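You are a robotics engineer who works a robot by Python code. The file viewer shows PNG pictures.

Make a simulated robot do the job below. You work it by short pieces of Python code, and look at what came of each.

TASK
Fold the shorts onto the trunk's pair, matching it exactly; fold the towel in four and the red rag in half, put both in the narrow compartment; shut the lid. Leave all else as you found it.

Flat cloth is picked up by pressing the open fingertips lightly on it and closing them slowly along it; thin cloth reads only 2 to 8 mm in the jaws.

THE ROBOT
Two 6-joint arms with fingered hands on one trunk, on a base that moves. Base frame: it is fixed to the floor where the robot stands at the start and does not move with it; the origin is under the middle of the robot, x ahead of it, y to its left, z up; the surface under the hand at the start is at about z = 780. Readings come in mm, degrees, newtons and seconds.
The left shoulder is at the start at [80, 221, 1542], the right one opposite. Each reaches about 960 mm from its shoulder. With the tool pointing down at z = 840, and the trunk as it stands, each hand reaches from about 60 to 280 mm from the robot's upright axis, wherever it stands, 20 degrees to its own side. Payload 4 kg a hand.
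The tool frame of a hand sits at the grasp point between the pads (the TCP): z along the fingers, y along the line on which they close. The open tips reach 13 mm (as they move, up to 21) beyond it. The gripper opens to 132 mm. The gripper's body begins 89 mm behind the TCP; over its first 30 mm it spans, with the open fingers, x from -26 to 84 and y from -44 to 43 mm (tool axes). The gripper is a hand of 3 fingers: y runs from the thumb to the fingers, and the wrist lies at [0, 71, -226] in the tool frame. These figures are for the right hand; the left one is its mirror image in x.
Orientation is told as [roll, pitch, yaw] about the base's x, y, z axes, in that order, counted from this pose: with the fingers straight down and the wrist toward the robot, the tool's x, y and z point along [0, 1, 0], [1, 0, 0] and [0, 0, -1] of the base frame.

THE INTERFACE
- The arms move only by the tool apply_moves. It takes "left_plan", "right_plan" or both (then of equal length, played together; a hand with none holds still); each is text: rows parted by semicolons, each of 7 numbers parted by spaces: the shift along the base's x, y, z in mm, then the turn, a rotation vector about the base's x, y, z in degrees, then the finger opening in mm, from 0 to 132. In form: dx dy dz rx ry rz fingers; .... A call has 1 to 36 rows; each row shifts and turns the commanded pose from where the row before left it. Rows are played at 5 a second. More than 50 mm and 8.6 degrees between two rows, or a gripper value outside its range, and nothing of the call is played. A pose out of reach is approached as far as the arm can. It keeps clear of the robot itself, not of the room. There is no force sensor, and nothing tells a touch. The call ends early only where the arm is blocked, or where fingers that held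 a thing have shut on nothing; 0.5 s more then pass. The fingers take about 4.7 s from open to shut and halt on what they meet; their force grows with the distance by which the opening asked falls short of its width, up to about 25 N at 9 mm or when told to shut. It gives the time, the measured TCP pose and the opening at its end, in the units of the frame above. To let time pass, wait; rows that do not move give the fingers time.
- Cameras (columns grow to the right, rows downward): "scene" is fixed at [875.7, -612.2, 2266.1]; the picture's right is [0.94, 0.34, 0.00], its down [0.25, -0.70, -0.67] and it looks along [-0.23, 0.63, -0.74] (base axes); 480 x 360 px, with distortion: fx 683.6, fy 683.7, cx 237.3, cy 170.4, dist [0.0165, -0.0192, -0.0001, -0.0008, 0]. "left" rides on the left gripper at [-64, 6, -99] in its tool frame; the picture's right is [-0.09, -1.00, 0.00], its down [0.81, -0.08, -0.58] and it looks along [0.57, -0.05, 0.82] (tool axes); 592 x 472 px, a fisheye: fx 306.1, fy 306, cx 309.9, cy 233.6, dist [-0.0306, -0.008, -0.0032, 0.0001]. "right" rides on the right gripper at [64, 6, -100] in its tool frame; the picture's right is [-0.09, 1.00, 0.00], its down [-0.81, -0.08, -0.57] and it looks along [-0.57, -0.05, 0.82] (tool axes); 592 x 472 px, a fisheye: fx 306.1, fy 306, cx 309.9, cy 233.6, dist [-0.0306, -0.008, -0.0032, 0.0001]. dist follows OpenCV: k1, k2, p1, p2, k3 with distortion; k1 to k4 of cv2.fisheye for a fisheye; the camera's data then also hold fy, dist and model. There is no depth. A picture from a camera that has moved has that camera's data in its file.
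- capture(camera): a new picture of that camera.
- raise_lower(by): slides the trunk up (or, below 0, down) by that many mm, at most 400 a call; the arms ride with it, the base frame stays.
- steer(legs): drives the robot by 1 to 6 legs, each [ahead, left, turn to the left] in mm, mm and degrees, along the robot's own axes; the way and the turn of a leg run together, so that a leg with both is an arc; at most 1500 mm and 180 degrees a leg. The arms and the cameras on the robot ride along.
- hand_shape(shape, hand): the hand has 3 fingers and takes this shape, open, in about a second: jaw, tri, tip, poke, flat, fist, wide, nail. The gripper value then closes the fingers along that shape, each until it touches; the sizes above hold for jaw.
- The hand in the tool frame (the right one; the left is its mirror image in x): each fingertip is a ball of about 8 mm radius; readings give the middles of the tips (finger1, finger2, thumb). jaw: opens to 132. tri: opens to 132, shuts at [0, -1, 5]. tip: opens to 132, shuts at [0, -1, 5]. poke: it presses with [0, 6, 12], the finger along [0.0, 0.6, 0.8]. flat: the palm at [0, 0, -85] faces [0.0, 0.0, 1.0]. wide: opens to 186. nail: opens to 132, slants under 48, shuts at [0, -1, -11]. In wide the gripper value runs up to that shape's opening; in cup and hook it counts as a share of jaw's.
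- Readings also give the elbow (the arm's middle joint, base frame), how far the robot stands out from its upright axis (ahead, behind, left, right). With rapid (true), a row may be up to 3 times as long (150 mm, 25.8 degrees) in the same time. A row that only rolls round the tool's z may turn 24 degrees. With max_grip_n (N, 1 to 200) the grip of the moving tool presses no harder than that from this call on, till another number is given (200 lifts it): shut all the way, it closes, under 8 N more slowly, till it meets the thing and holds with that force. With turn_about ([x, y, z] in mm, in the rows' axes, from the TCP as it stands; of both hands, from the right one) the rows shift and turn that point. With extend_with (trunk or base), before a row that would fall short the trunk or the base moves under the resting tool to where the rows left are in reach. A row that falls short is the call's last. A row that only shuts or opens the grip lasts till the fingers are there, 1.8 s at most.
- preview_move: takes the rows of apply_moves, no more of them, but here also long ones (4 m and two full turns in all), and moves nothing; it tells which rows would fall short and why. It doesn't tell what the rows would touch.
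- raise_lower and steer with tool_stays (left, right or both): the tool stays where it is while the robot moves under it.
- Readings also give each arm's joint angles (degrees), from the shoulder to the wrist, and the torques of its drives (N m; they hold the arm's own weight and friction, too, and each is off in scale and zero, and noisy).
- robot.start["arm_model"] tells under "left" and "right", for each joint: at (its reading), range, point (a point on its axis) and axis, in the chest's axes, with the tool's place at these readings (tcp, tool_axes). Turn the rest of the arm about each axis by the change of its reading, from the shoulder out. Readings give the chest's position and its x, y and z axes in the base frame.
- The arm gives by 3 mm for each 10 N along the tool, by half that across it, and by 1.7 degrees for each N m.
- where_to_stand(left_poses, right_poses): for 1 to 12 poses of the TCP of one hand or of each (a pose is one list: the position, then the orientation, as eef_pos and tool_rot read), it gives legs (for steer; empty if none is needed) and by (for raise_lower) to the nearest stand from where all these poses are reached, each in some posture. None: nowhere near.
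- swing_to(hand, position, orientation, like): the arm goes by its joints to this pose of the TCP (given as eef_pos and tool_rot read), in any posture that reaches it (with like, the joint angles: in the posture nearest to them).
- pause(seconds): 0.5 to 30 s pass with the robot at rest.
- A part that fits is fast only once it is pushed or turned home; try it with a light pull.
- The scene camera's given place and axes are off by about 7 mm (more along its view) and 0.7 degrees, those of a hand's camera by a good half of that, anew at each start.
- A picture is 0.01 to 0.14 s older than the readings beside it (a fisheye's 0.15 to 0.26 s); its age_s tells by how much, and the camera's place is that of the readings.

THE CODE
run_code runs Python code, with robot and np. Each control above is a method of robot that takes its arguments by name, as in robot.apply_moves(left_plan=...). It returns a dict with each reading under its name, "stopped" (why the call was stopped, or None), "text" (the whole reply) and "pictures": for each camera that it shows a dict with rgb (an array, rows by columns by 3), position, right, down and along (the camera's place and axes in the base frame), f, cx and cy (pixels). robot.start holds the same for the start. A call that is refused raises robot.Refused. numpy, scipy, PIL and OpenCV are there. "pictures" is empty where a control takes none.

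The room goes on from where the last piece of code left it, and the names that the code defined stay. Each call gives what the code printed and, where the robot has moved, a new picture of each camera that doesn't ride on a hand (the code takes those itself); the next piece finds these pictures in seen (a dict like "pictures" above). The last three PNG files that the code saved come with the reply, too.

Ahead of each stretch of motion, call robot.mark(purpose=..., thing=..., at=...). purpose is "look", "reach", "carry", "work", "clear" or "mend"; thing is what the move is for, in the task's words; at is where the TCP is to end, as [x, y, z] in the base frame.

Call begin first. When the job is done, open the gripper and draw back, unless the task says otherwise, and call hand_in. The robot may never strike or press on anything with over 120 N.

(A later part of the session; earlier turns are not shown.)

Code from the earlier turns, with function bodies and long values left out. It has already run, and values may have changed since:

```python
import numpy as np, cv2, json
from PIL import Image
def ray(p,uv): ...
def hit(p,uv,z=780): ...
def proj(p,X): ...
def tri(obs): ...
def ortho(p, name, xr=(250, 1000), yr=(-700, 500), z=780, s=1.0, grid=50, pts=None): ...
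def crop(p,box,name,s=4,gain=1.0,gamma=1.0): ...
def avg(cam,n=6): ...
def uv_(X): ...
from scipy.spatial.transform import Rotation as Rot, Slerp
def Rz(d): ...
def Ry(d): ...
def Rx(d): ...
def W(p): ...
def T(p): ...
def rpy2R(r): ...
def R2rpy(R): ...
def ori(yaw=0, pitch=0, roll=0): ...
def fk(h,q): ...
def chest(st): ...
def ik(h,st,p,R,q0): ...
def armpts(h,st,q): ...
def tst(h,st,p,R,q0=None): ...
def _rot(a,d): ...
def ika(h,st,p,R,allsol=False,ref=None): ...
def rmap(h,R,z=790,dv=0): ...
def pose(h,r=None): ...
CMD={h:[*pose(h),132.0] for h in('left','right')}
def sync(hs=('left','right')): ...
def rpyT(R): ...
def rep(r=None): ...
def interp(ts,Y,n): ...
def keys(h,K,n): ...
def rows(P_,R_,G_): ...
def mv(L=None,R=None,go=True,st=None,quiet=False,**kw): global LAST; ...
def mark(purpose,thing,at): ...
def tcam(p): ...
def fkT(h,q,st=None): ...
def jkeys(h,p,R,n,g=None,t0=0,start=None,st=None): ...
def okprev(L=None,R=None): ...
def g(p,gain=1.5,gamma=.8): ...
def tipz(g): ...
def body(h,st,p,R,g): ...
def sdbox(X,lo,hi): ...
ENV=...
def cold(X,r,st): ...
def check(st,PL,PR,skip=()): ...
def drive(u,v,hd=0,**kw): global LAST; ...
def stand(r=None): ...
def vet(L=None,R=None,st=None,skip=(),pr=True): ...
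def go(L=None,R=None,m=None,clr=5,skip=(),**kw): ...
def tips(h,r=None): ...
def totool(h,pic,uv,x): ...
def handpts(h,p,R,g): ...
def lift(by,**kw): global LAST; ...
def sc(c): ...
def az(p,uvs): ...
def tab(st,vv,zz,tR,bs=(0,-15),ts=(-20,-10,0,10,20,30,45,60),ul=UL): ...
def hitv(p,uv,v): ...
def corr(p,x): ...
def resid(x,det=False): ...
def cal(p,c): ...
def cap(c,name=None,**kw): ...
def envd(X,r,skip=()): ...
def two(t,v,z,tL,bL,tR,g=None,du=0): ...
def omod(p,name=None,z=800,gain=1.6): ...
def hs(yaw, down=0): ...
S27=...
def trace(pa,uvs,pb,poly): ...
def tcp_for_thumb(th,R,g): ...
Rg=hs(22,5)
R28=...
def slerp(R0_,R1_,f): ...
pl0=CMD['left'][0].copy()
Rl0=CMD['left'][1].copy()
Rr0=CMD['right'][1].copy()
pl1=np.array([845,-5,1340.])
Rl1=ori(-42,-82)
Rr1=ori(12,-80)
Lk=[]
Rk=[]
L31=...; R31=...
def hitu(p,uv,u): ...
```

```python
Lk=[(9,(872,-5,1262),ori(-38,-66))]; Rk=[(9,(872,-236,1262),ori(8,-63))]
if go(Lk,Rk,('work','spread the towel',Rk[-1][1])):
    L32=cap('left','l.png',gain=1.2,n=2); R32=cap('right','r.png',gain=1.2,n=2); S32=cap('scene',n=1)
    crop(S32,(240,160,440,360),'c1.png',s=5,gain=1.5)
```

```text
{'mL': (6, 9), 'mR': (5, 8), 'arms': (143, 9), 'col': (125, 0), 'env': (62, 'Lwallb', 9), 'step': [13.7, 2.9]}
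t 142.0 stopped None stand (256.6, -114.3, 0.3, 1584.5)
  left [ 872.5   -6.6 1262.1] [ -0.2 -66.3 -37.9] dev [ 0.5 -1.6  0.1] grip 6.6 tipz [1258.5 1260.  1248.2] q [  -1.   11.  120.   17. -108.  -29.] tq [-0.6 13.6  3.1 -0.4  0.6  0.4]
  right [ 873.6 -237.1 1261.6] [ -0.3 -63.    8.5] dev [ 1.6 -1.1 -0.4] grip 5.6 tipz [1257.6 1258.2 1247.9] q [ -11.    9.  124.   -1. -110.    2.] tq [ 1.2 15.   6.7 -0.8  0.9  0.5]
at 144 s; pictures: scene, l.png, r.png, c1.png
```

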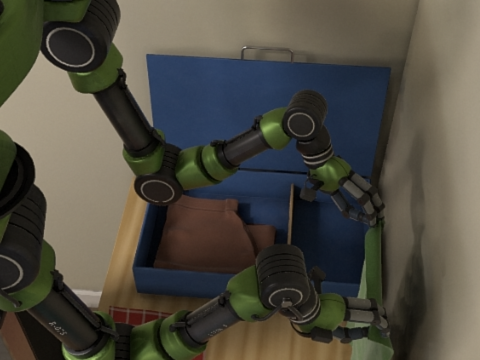

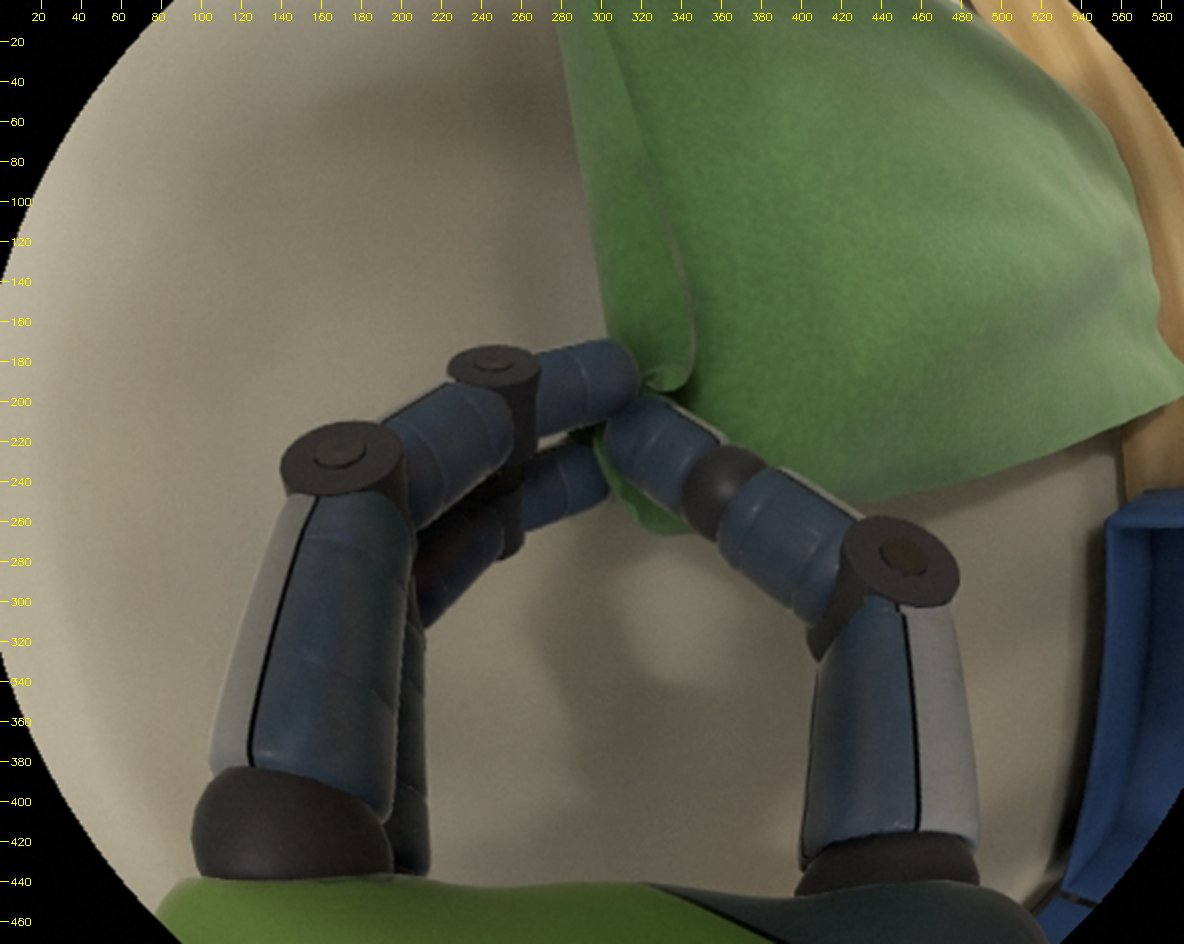

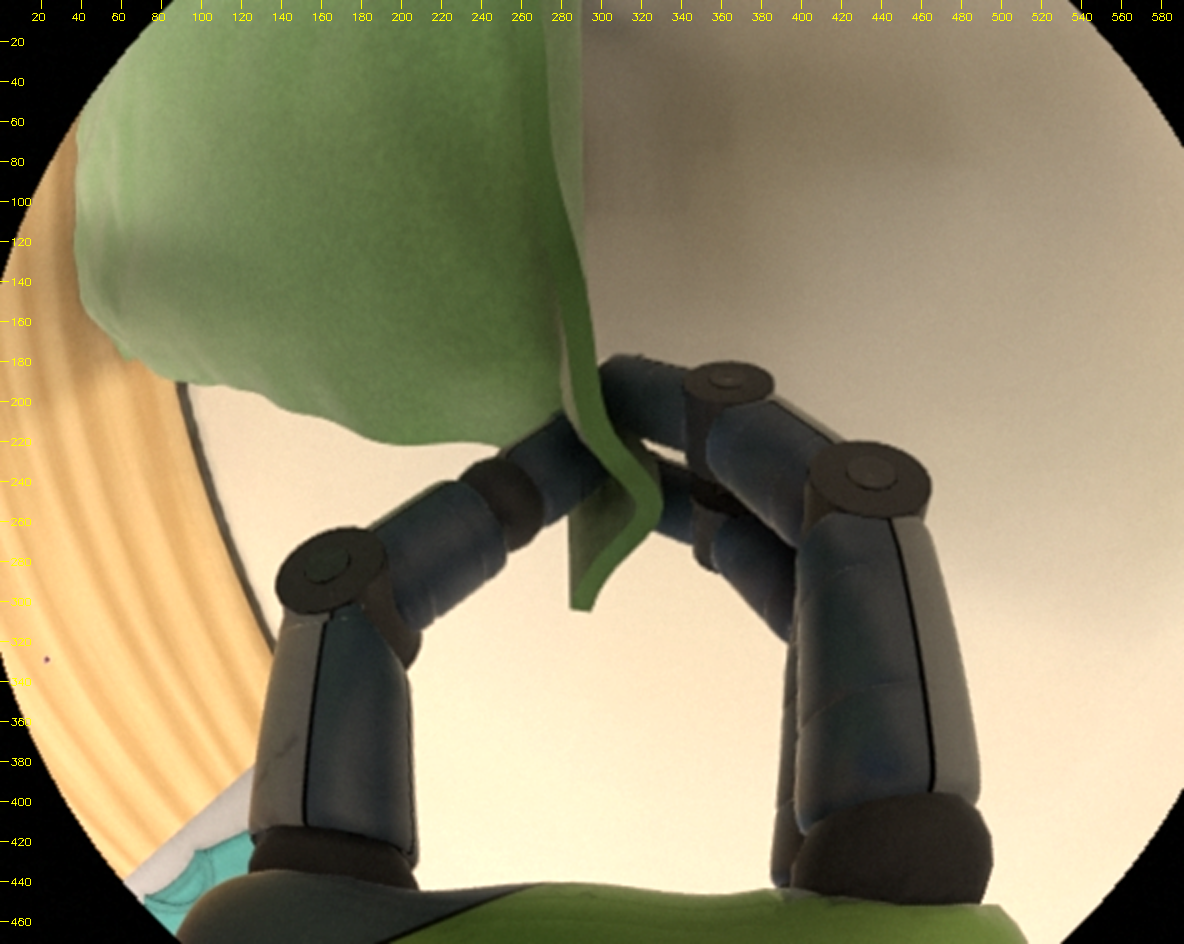

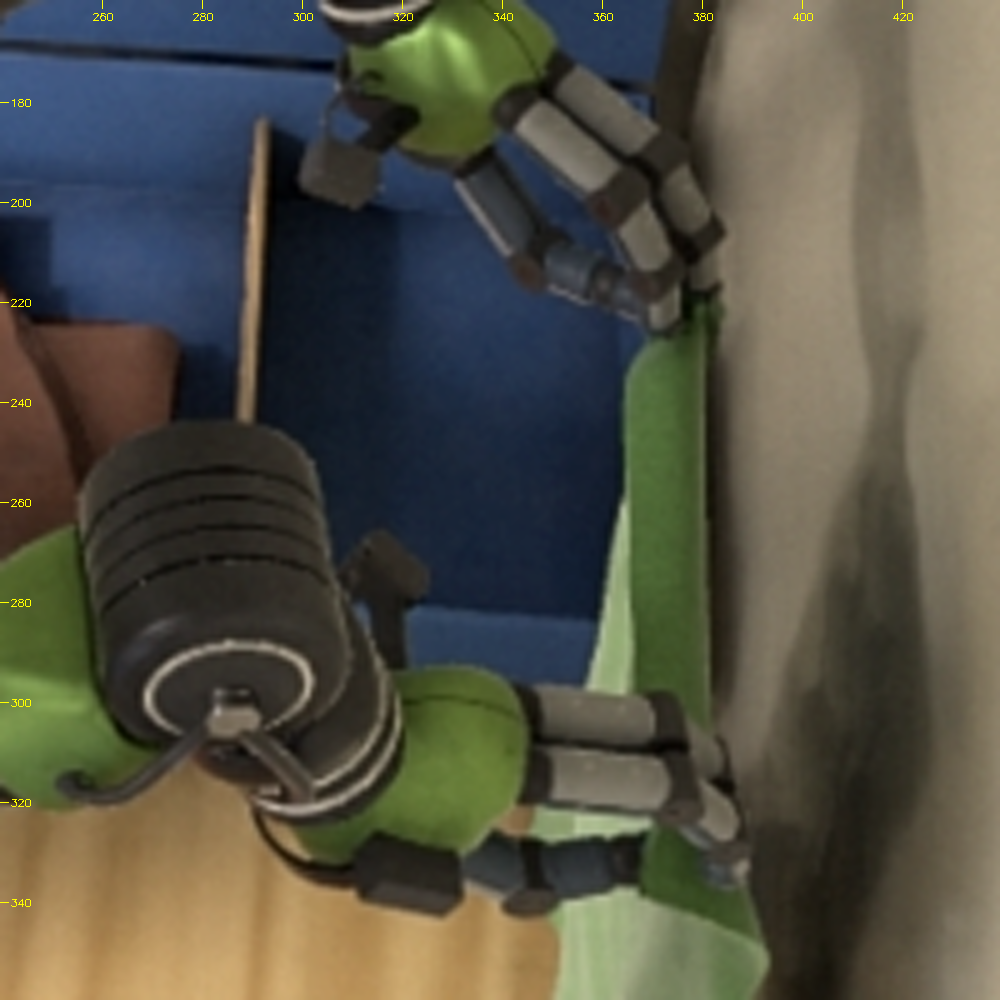

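```python
crop(L32,(440,0,592,260),'c1.png',s=4,gain=1.5); crop(R32,(0,30,160,240),'c2.png',s=5,gain=1.3)
for z in (790,820,850,880,910):
    print(z,'R',hit(R32,[(38,65),(37,120),(41,150),(62,178)],z)[:,:2].round(0).tolist(),'L',hit(L32,[(591,186),(579,160),(574,120),(564,80),(550,55),(520,30),(485,4)],z)[:,:2].round(0).tolist())
print(proj(S32,[(870,20,z) for z in (790,850,910)]).round(0))
```

```text
790 R [[886.0, -58.0], [880.0, -152.0], [880.0, -203.0], [910.0, -262.0]] L [[878.0, 1.0], [892.0, -42.0], [880.0, -105.0], [871.0, -172.0], [877.0, -222.0], [912.0, -290.0], [956.0, -380.0]]
820 R [[880.0, -65.0], [874.0, -154.0], [874.0, -202.0], [902.0, -258.0]] L [[871.0, 1.0], [884.0, -39.0], [873.0, -99.0], [865.0, -162.0], [870.0, -209.0], [904.0, -273.0], [944.0, -358.0]]
850 R [[874.0, -72.0], [868.0, -155.0], [868.0, -200.0], [895.0, -253.0]] L [[865.0, 1.0], [877.0, -37.0], [866.0, -93.0], [858.0, -152.0], [863.0, -196.0], [895.0, -256.0], [933.0, -336.0]]
880 R [[867.0, -79.0], [863.0, -157.0], [863.0, -199.0], [887.0, -248.0]] L [[858.0, 1.0], [869.0, -34.0], [860.0, -87.0], [852.0, -142.0], [857.0, -183.0], [886.0, -240.0], [922.0, -314.0]]
910 R [[861.0, -86.0], [857.0, -159.0], [857.0, -198.0], [880.0, -244.0]] L [[851.0, 1.0], [862.0, -32.0], [853.0, -80.0], [846.0, -132.0], [850.0, -170.0], [877.0, -223.0], [910.0, -292.0]]
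[[343. 333.]
 [346. 320.]
 [349. 306.]]
at 144 s; pictures: c1.png, c2.png
```

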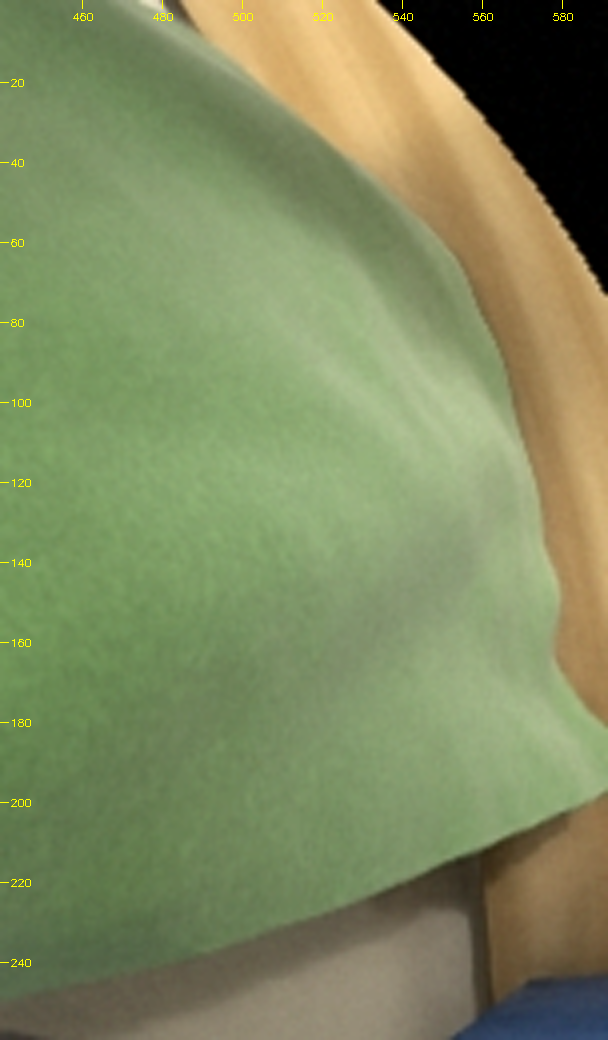

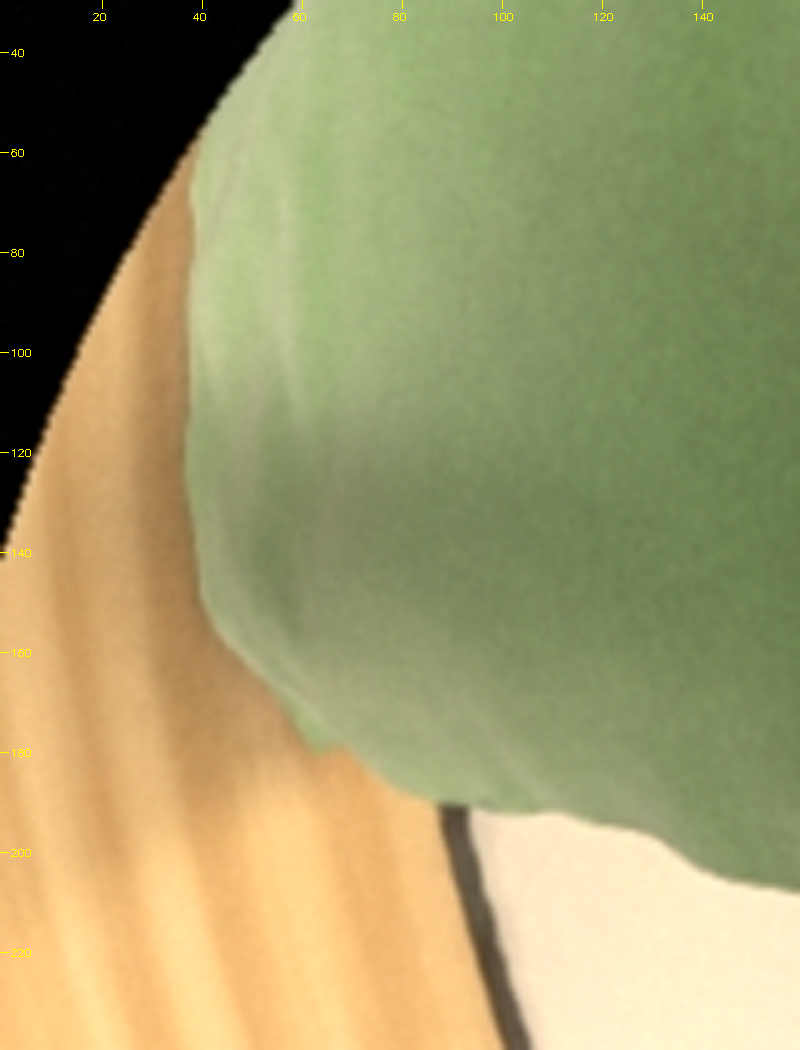

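```python
def tw(t,u,z,pl,pr,yl=-32,yr=6,dv=0,g=None): return (t,(u,-5+dv,z),ori(yl,pl),g),(t,(u,-236+dv,z),ori(yr,pr),g)
KK=[tw(5,872,1208,-62,-60,-36),tw(10,812,1188,-62,-60),tw(15,742,1142,-58,-57),tw(21,665,1055,-48,-47),tw(30,600,950,-32,-30,-28,4)]
Lk=[k[0] for k in KK]; Rk=[k[1] for k in KK]
if go(Lk,Rk,('work','spread the towel',Rk[-1][1])):
    L33=cap('left','l.png',gain=1.2,n=2); R33=cap('right','r.png',gain=1.2,n=2); S33=cap('scene',n=2)
    Image.fromarray(np.hstack([ortho(g(p,1.2,.9),None,xr=(520,970),yr=(-320,80),z=785,s=1.3) for p in (L33,R33,S33)])).save('o1.png')
```

```text
{'mL': (6, 0), 'mR': (5, 0), 'arms': (95, 30), 'col': (57, 19), 'env': (62, 'Lwallb', 0), 'step': [20.7, 2.5]}
t 150.2 stopped None stand (256.6, -114.3, 0.3, 1584.5)
  left [599.9  -7.4 950.6] [ -0.3 -32.3 -28. ] dev [-0.1 -2.4  0.6] grip 6.6 tipz [942.8 943.6 938.4] q [-22. -23. 112.  -0. -96.  -6.] tq [-1.7  0.8  3.7 -1.  -0.4  0.4]
  right [ 601.  -236.9  950. ] [  0.2 -29.9   3.7] dev [ 1.  -0.9 -0. ] grip 5.9 tipz [942.3 942.3 938.2] q [-23. -23. 112.   4. -99.  20.] tq [ 1.3  3.8  6.5 -0.8 -0.   0.6]
at 150 s; pictures: scene, l.png, r.png, o1.png
```

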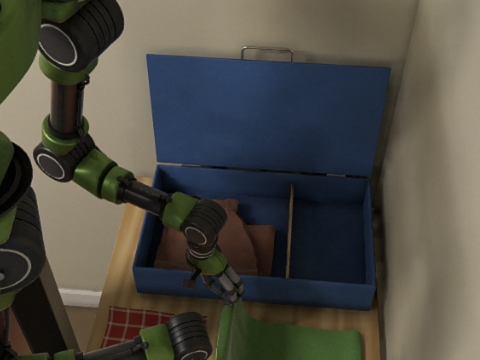

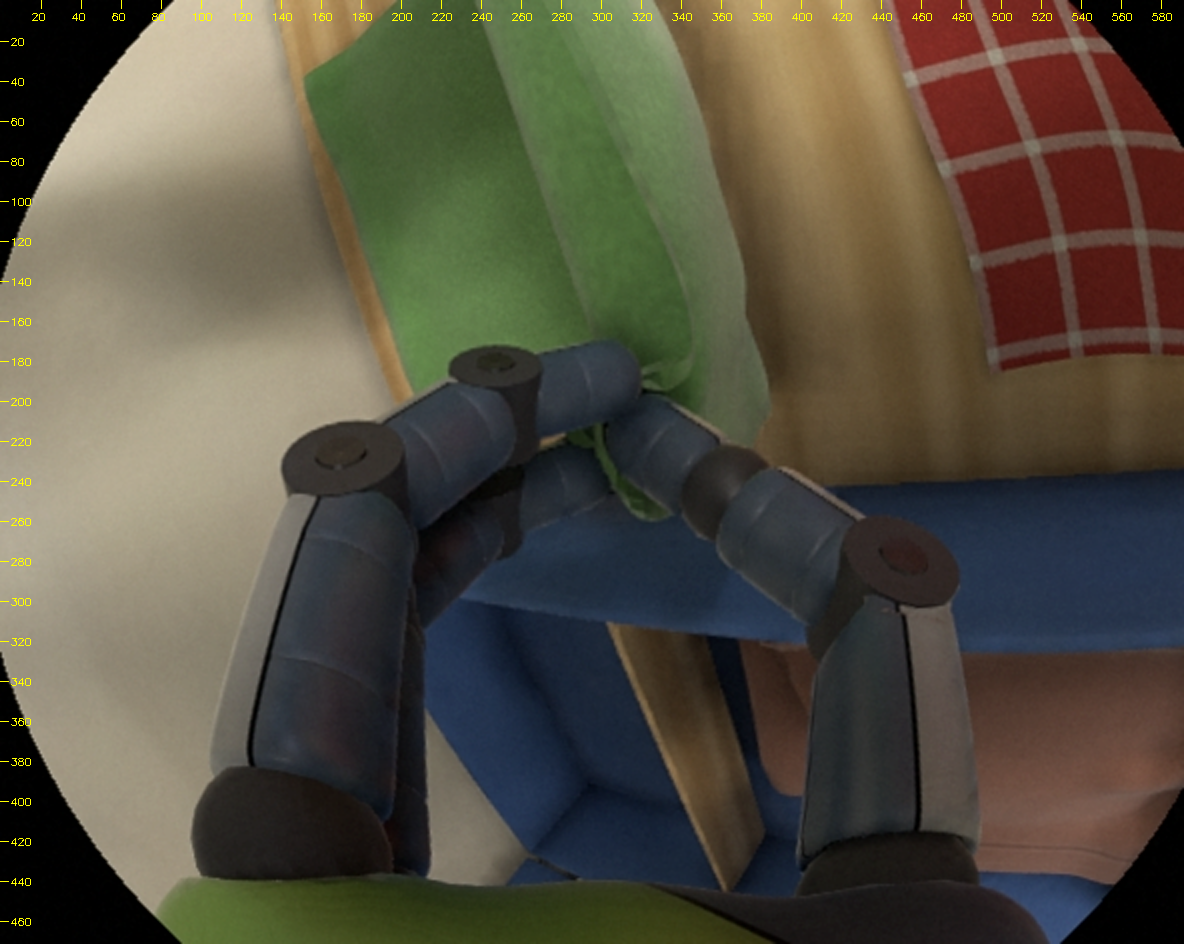

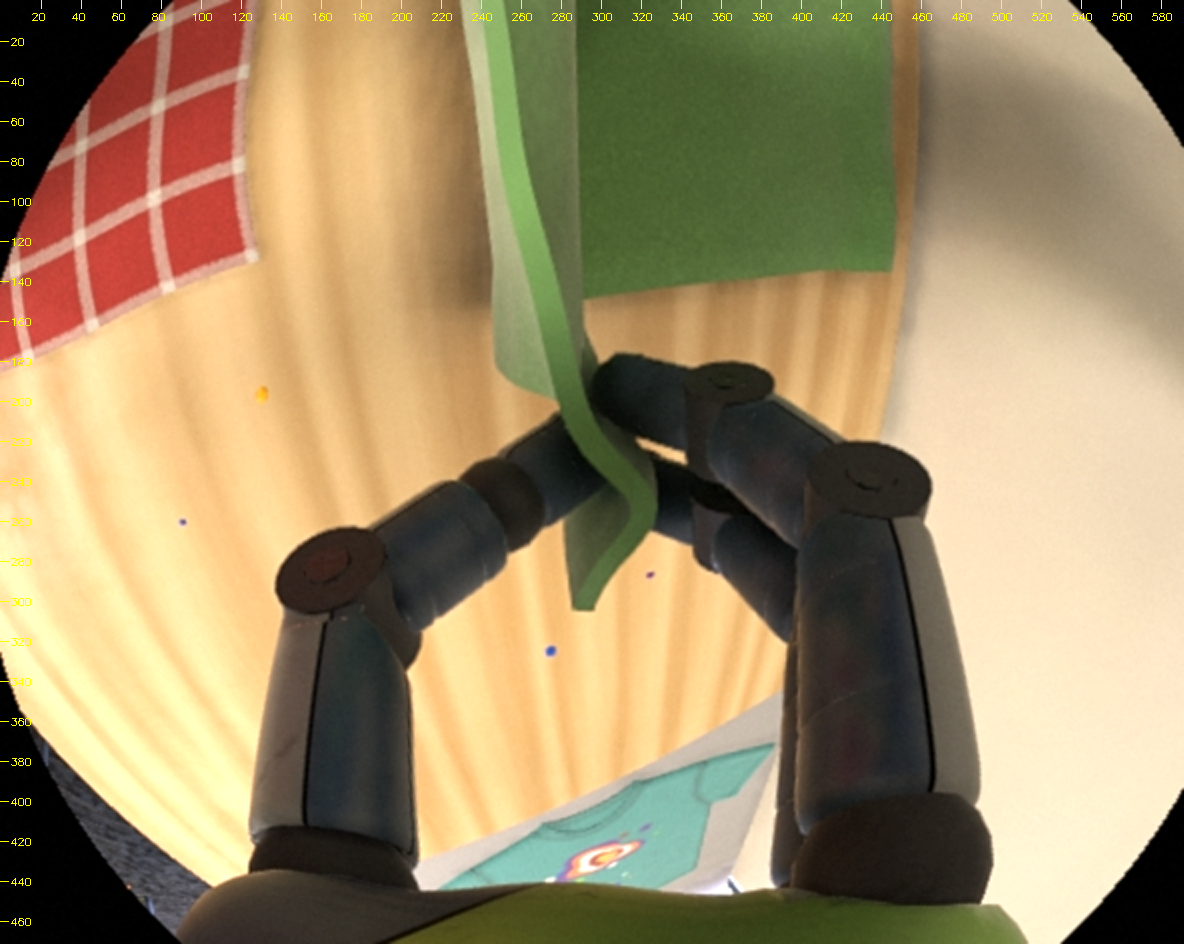

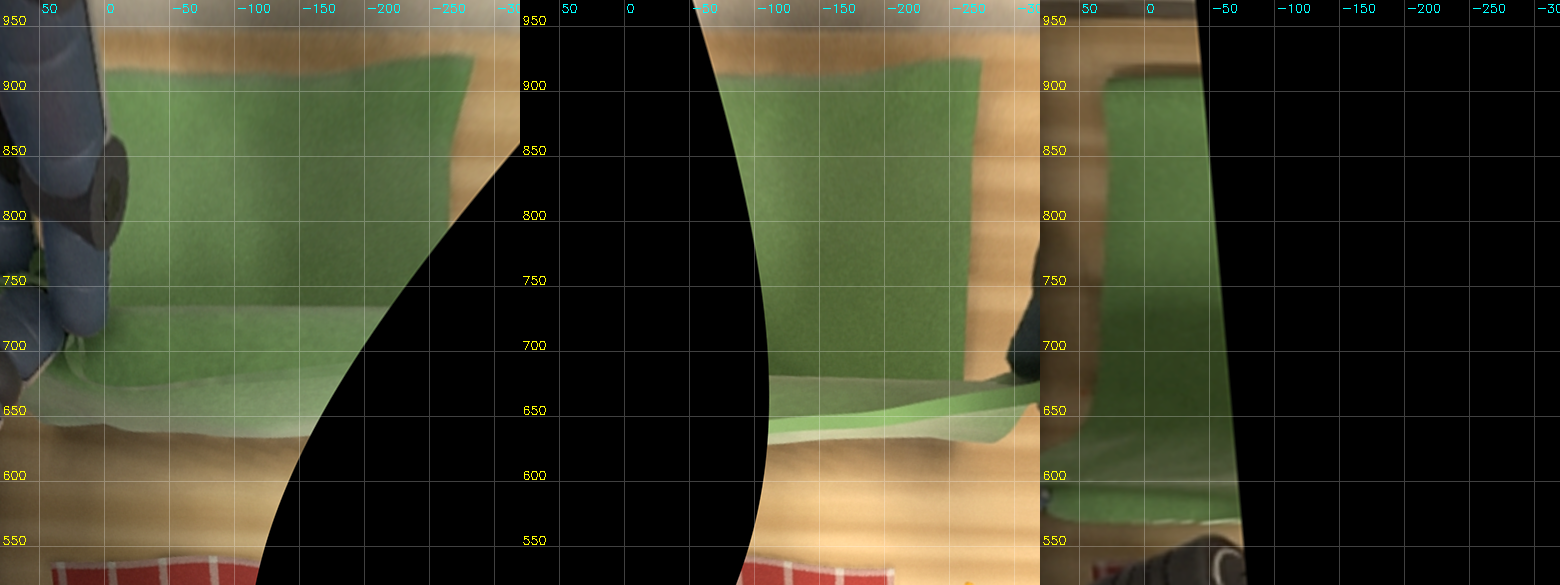

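```python
print('far right corner',tri([(L33,(152,39)),(R33,(446,135))]),'far edge',hit(R33,[(447,0),(447,60),(448,100)],786).round(0).tolist(),hit(S33,[(361,333),(361,358),(355,332)],786).round(0).tolist())
crop(S33,(300,310,400,360),'c1.png',s=9,gain=1.6)
KK=[tw(10,720,972,-36,-34,-28,4)]
Lk=[k[0] for k in KK]; Rk=[k[1] for k in KK]
if go(Lk,Rk,('work','fold the towel in half',(850,-236,830))):
    lift(-70)
    Lk=[(6,(800,-4,868),ori(-24,-30)),(13,(858,-3,826),ori(-20,-27))]; Rk=[(6,(800,-237,868),ori(2,-29)),(13,(860,-237,826),ori(0,-26))]
    if go(Lk,Rk,None):
        L34=cap('left','l.png',gain=1.3,n=2); R34=cap('right','r.png',gain=1.3,n=2); S34=cap('scene',n=2)
        Image.fromarray(np.hstack([ortho(g(p,1.2,.9),None,xr=(620,970),yr=(-320,80),z=787,s=1.3) for p in (L34,R34,S34)])).save('o1.png')
```

```text
far right corner (array([ 903.1, -268.5,  799.7]), [1.2, 1.2]) far edge [[917.0, -69.0, 786.0], [915.0, -162.0, 786.0], [922.0, -221.0, 786.0]] [[913.0, 25.0, 786.0], [911.0, -41.0, 786.0], [899.0, 26.0, 786.0]]
{'mL': (17, 4), 'mR': (14, 7), 'arms': (95, 0), 'col': (72, 3), 'env': (94, 'Ltfront', 0), 'step': [18.1, 0.6]}
t 152.8 stopped None stand (256.6, -114.3, 0.3, 1584.5)
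  left [719.6  -7.  972.1] [ -0.2 -36.1 -28.1] dev [-0.4 -2.   0.1] grip 6.3 tipz [964.7 965.8 959.7] q [-14.  -8. 103.  -1. -98. -14.] tq [-1.4  7.1  3.9 -1.  -0.3  0.3]
  right [ 720.4 -236.7  971.6] [  0.3 -33.6   3.7] dev [ 0.4 -0.7 -0.4] grip 5.9 tipz [964.4 964.4 959.5] q [ -16.   -8.  103.    2. -101.   12.] tq [ 1.5  9.4  6.9 -0.9  0.3  0.6]
t 154.3 stopped None stand (256.6, -114.3, 0.3, 1514.5)
  left [720.   -7.1 902.8] [ -0.2 -36.1 -28.1] dev [-0.  -2.1  0.8] grip 6.3 tipz [895.4 896.5 890.4] q [-14.  -8. 103.  -1. -98. -14.] tq [-0.2  6.   3.7 -0.9 -0.   0.3]
  right [ 720.8 -236.4  902.2] [  0.3 -33.6   3.7] dev [ 0.8 -0.4  0.2] grip 5.9 tipz [895.  895.  890.1] q [ -16.   -8.  103.    2. -101.   12.] tq [ 1.5  9.1  7.  -0.8  0.2  0.6]
{'mL': (16, 2), 'mR': (14, 0), 'arms': (82, 13), 'col': (93, 0), 'env': (30, 'Ltable', 13), 'step': [19.3, 1.6]}
t 157.6 stopped None stand (256.6, -114.3, 0.3, 1514.7)
  left [857.9  -5.5 826.2] [  0.  -27.2 -20. ] dev [-0.1 -2.5  0.2] grip 6.3 tipz [817.8 818.3 814.4] q [-12.  21.  55.  -2. -89.  -8.] tq [-0.4 15.9  2.9 -1.4 -0.4  0.6]
  right [ 861.1 -237.1  826.1] [  0.1 -26.1   0.1] dev [ 1.1 -0.1  0.1] grip 5.9 tipz [817.9 817.9 814.6] q [-11.  21.  55.   3. -90.  10.] tq [ 2.8 18.4  6.1 -1.1  0.2  0.8]
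at 158 s; pictures: scene, l.png, r.png, o1.png
```

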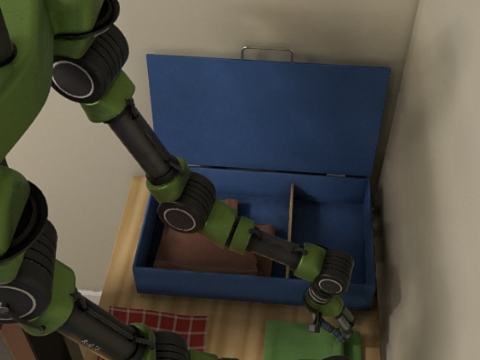

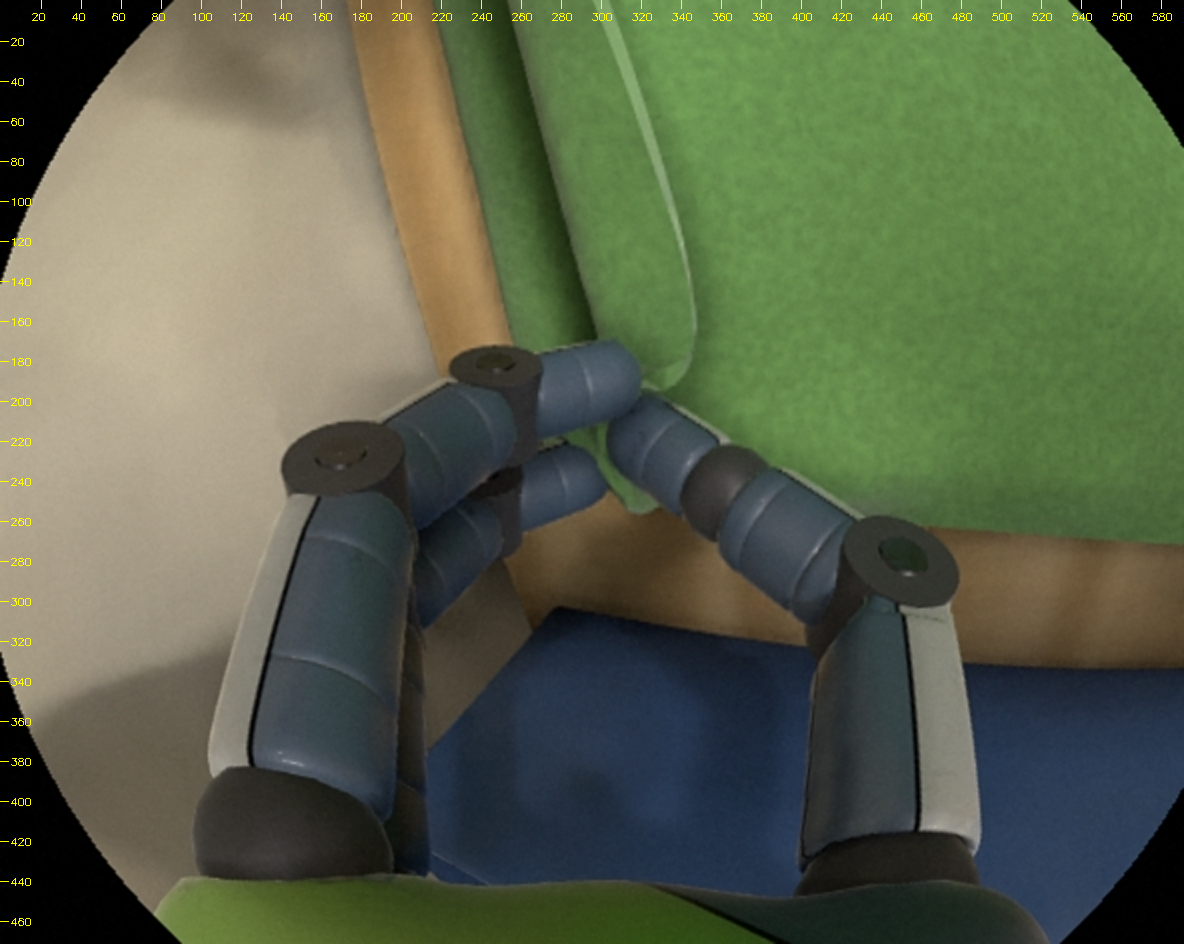

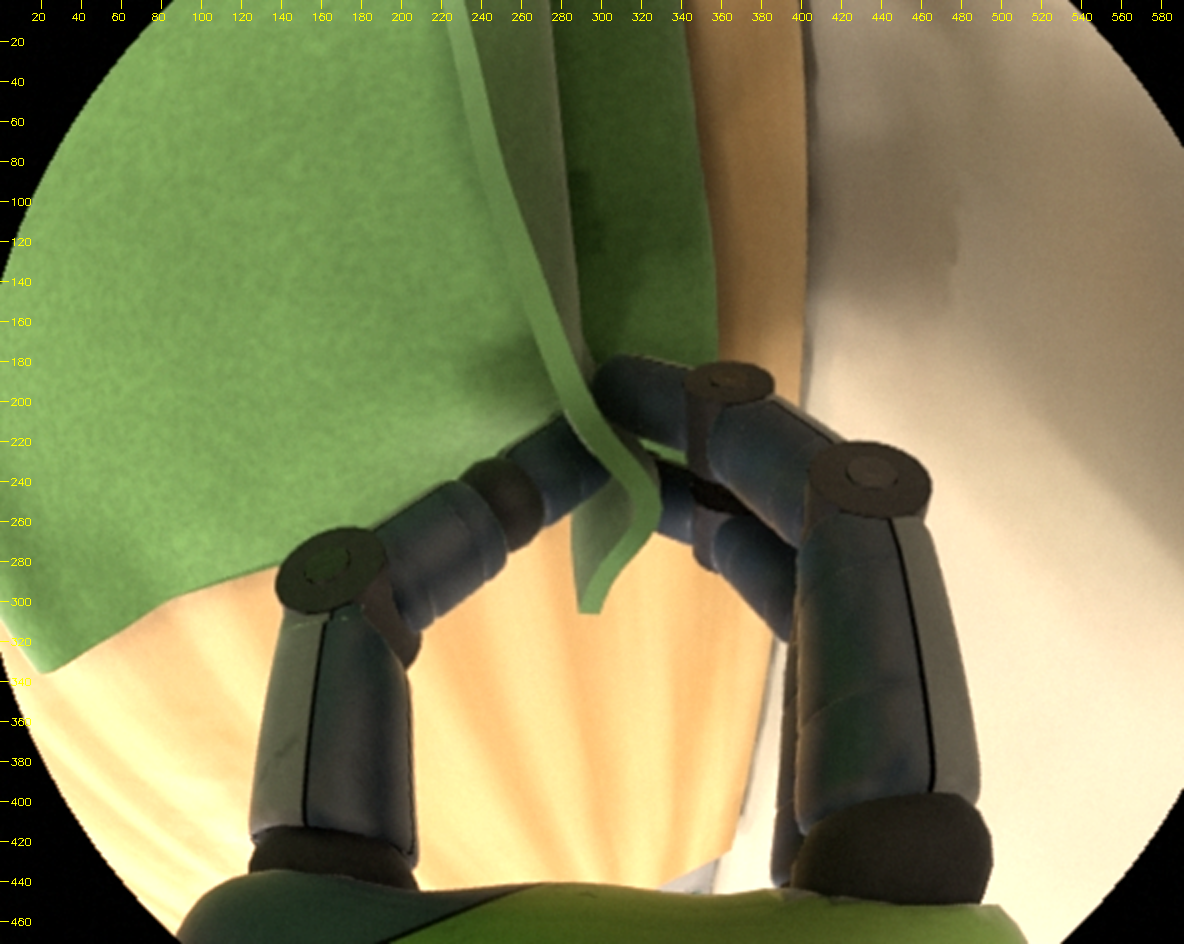

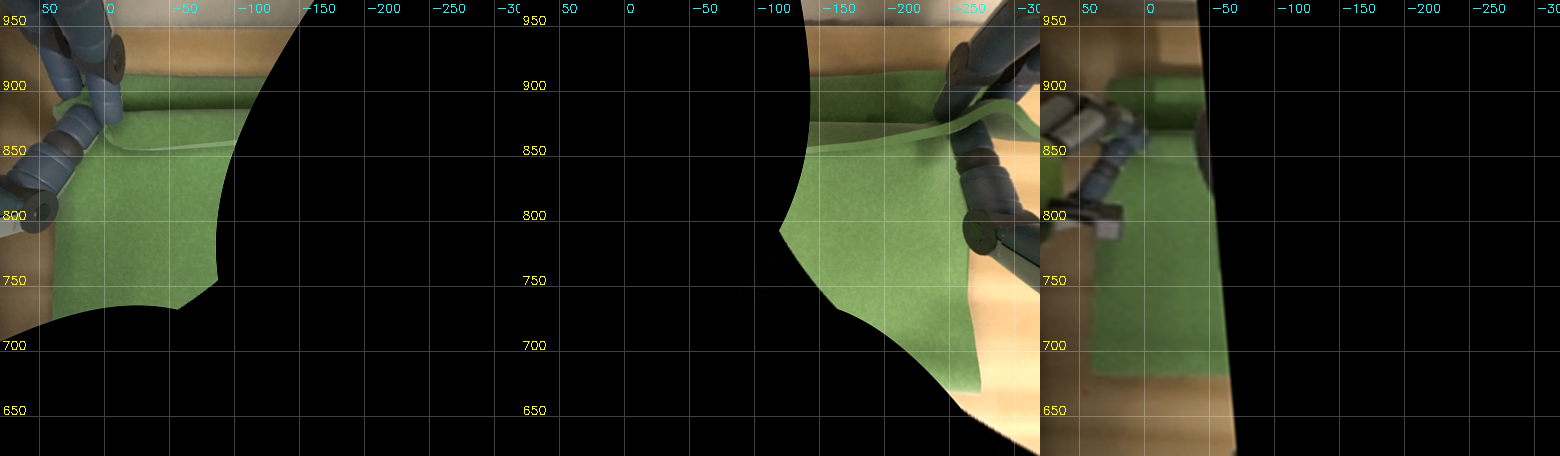

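```python
rep()
pl=cap('left','l.png'); pr=cap('right','r.png'); ps=cap('scene','s.png')
import inspect
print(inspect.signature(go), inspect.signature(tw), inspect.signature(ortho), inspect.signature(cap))
```

```text
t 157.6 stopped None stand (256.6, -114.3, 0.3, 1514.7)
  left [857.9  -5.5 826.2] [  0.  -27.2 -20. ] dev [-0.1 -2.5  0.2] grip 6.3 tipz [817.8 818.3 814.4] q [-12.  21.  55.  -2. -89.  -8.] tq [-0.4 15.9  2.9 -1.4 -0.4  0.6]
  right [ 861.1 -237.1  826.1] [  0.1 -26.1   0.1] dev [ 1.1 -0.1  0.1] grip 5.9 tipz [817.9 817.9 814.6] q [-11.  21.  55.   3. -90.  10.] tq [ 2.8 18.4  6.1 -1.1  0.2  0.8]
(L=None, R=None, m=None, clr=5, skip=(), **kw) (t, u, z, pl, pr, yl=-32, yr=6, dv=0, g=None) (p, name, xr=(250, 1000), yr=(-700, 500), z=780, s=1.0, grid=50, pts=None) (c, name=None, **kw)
at 158 s; pictures: l.png, r.png, s.png
```

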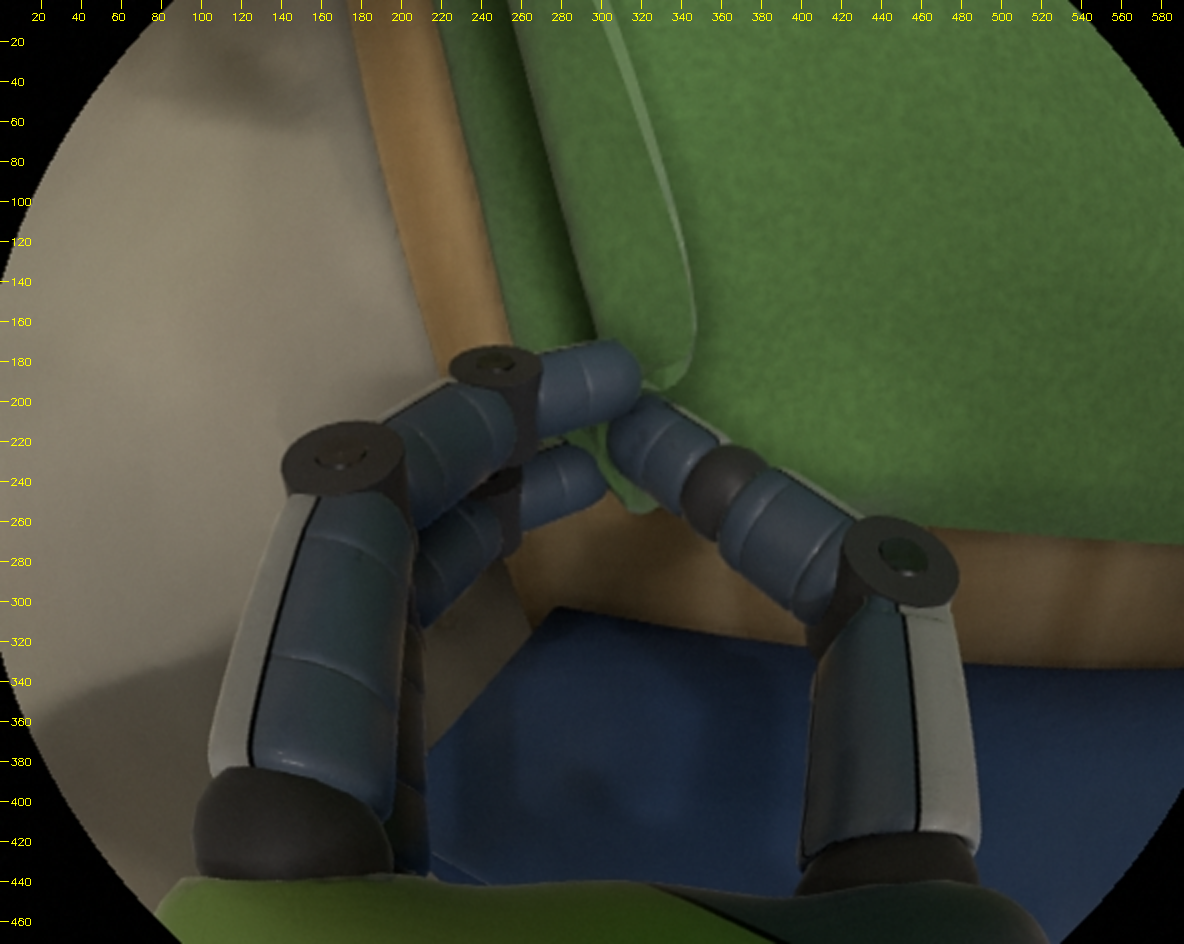

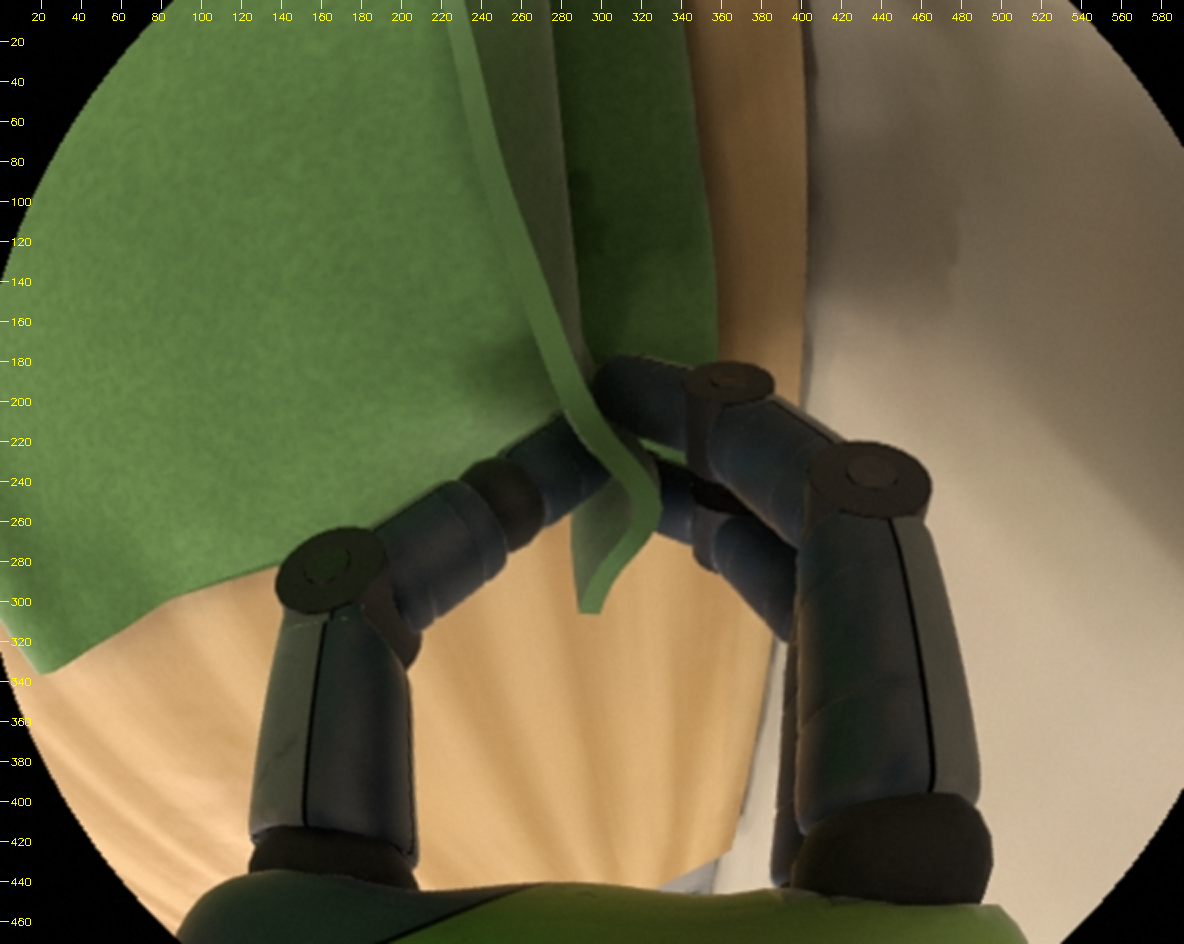

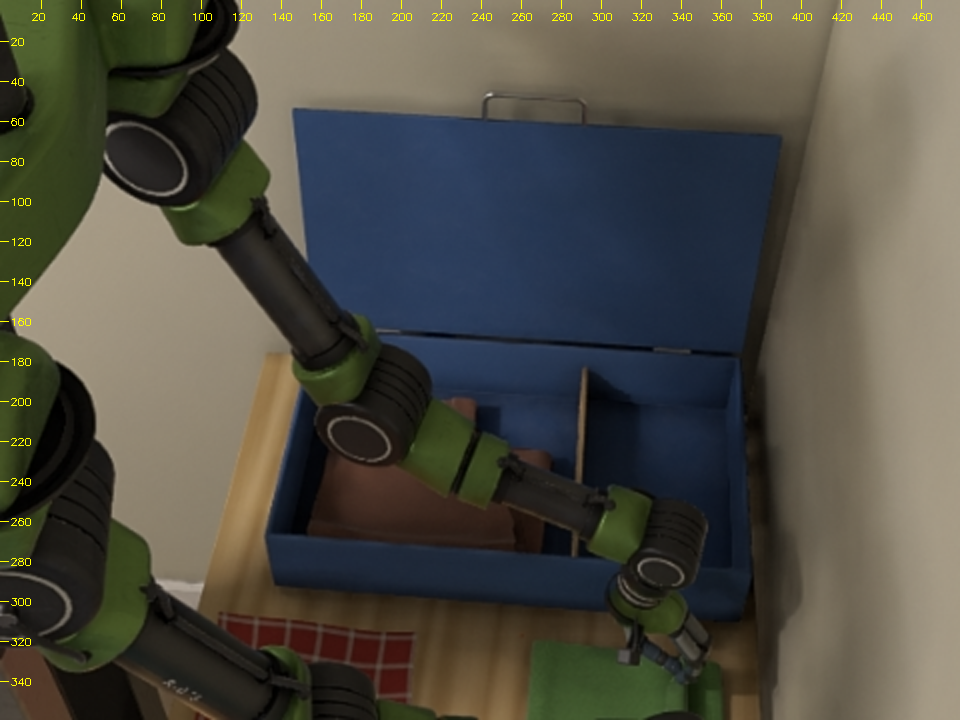

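```python
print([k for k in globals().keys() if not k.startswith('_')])
import dis
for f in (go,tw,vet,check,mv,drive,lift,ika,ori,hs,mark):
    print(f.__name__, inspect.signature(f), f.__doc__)
print(ENV)
print(CMD)
print(tw(1,880,805,-27,-26,-20,0,0,None))
```

```text
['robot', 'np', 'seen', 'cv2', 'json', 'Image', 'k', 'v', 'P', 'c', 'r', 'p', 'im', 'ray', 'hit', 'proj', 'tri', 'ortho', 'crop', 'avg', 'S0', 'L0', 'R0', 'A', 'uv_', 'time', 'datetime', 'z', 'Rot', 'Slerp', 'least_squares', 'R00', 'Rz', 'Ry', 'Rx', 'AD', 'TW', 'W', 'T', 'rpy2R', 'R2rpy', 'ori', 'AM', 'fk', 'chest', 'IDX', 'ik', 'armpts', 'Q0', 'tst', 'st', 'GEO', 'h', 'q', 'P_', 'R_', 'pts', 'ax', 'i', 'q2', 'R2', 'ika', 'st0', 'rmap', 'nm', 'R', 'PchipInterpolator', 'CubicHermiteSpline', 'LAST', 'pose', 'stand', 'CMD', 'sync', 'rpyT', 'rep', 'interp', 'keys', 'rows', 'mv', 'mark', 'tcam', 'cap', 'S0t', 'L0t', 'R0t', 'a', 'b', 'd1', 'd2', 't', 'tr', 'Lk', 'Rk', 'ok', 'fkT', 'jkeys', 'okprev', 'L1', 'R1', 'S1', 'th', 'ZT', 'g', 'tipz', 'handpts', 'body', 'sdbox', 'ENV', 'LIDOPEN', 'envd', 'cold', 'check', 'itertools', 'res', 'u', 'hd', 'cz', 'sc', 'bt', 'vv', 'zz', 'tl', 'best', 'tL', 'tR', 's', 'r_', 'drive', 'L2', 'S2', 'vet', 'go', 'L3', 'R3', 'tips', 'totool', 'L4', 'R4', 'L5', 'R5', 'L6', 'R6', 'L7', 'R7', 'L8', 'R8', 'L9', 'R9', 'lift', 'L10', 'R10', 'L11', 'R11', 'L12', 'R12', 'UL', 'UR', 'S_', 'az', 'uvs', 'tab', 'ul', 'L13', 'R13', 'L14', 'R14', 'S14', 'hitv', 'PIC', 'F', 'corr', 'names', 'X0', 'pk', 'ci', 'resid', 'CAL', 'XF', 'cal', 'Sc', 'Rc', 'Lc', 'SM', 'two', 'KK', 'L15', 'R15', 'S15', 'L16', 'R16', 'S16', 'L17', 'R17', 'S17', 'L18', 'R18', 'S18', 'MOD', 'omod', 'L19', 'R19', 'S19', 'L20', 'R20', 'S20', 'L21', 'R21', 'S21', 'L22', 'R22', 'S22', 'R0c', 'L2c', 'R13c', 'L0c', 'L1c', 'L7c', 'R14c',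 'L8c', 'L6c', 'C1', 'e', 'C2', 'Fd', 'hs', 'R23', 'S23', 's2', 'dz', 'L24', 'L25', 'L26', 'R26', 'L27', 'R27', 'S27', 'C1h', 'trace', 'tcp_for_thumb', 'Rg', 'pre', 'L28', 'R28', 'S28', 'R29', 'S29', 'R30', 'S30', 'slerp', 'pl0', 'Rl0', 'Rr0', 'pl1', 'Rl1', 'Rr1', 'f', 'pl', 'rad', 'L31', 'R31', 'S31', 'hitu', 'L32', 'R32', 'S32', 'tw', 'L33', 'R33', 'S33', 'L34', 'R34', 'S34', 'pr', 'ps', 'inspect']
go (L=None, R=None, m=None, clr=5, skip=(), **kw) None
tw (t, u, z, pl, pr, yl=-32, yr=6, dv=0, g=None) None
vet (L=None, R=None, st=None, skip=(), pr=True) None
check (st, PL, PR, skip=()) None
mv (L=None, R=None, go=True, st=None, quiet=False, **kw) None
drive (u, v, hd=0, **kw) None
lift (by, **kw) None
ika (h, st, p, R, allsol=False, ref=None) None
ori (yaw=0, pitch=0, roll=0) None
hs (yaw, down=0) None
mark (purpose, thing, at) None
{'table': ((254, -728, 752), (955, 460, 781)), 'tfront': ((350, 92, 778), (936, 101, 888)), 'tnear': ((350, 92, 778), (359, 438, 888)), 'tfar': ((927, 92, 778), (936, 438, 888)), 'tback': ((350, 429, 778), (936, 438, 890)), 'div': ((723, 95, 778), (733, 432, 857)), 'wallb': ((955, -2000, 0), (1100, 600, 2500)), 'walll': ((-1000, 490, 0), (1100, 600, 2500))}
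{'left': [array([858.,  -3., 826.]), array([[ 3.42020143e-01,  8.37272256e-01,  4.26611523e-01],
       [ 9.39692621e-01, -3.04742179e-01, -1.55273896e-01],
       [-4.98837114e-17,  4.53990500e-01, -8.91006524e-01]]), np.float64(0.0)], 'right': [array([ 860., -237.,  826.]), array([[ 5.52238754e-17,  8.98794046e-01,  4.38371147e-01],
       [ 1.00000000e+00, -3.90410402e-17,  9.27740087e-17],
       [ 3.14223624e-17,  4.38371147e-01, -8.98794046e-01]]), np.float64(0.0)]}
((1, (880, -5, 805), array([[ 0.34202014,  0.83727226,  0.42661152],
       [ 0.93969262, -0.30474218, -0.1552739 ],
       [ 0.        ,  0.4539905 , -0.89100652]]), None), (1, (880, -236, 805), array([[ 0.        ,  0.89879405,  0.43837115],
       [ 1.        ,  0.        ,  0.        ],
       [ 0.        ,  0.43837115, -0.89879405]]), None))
at 158 s; pictures: none, as the robot has not moved
```

```python
Lk=[(3,(880,-7,809),ori(-20,-27),None),(4,(881,-7,809),ori(-20,-27),14),(7,(889,-7,818),ori(-20,-25),36),(12,(875,-5,905),ori(-20,-28),58)]
Rk=[(3,(880,-237,809),ori(0,-26),None),(4,(881,-237,809),ori(0,-26),14),(7,(889,-237,818),ori(0,-25),36),(12,(875,-237,905),ori(0,-28),58)]
vet(Lk,Rk,skip=())
print(okprev(Lk,Rk))
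```

```text
{'mL': (13, 12), 'mR': (13, 12), 'arms': (77, 6), 'col': (149, 12), 'env': (9, 'Ltable', 4), 'step': [24.9, 1.0]}
True
at 158 s; pictures: scene
```

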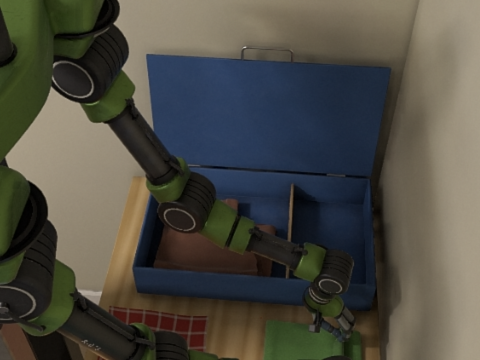

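```python
go([(3,(880,-7,809),ori(-20,-27),None)],[(3,(880,-237,809),ori(0,-26),None)],('work','towel',(880,-122,809)))
L35=cap('left'); R35=cap('right'); S35=cap('scene')
ortho(L35,'l.png',(640,960),(-320,100),790,2.5,20); ortho(R35,'r.png',(640,960),(-320,100),790,2.5,20); crop(S35,(240,280,400,360),'s.png',6)
```

```text
{'mL': (26, 0), 'mR': (26, 0), 'arms': (78, 3), 'col': (152, 0), 'env': (13, 'Ltable', 3), 'step': [13.5, 0.0]}
t 158.8 stopped None stand (256.6, -114.3, 0.3, 1514.7)
  left [879.3  -8.5 809.4] [  0.  -27.2 -20. ] dev [-0.7 -1.5  0.4] grip 6.3 tipz [801.  801.5 797.6] q [-12.  28.  41.  -2. -82.  -8.] tq [-0.3 17.7  2.9 -1.  -0.1  0.5]
  right [ 879.6 -237.9  808.8] [  0.1 -26.    0.1] dev [-0.4 -0.9 -0.2] grip 5.9 tipz [800.6 800.6 797.3] q [-10.  28.  42.   3. -83.  10.] tq [ 2.3 19.9  5.7 -0.8  0.3  0.6]
at 159 s; pictures: scene, l.png, r.png, s.png
```

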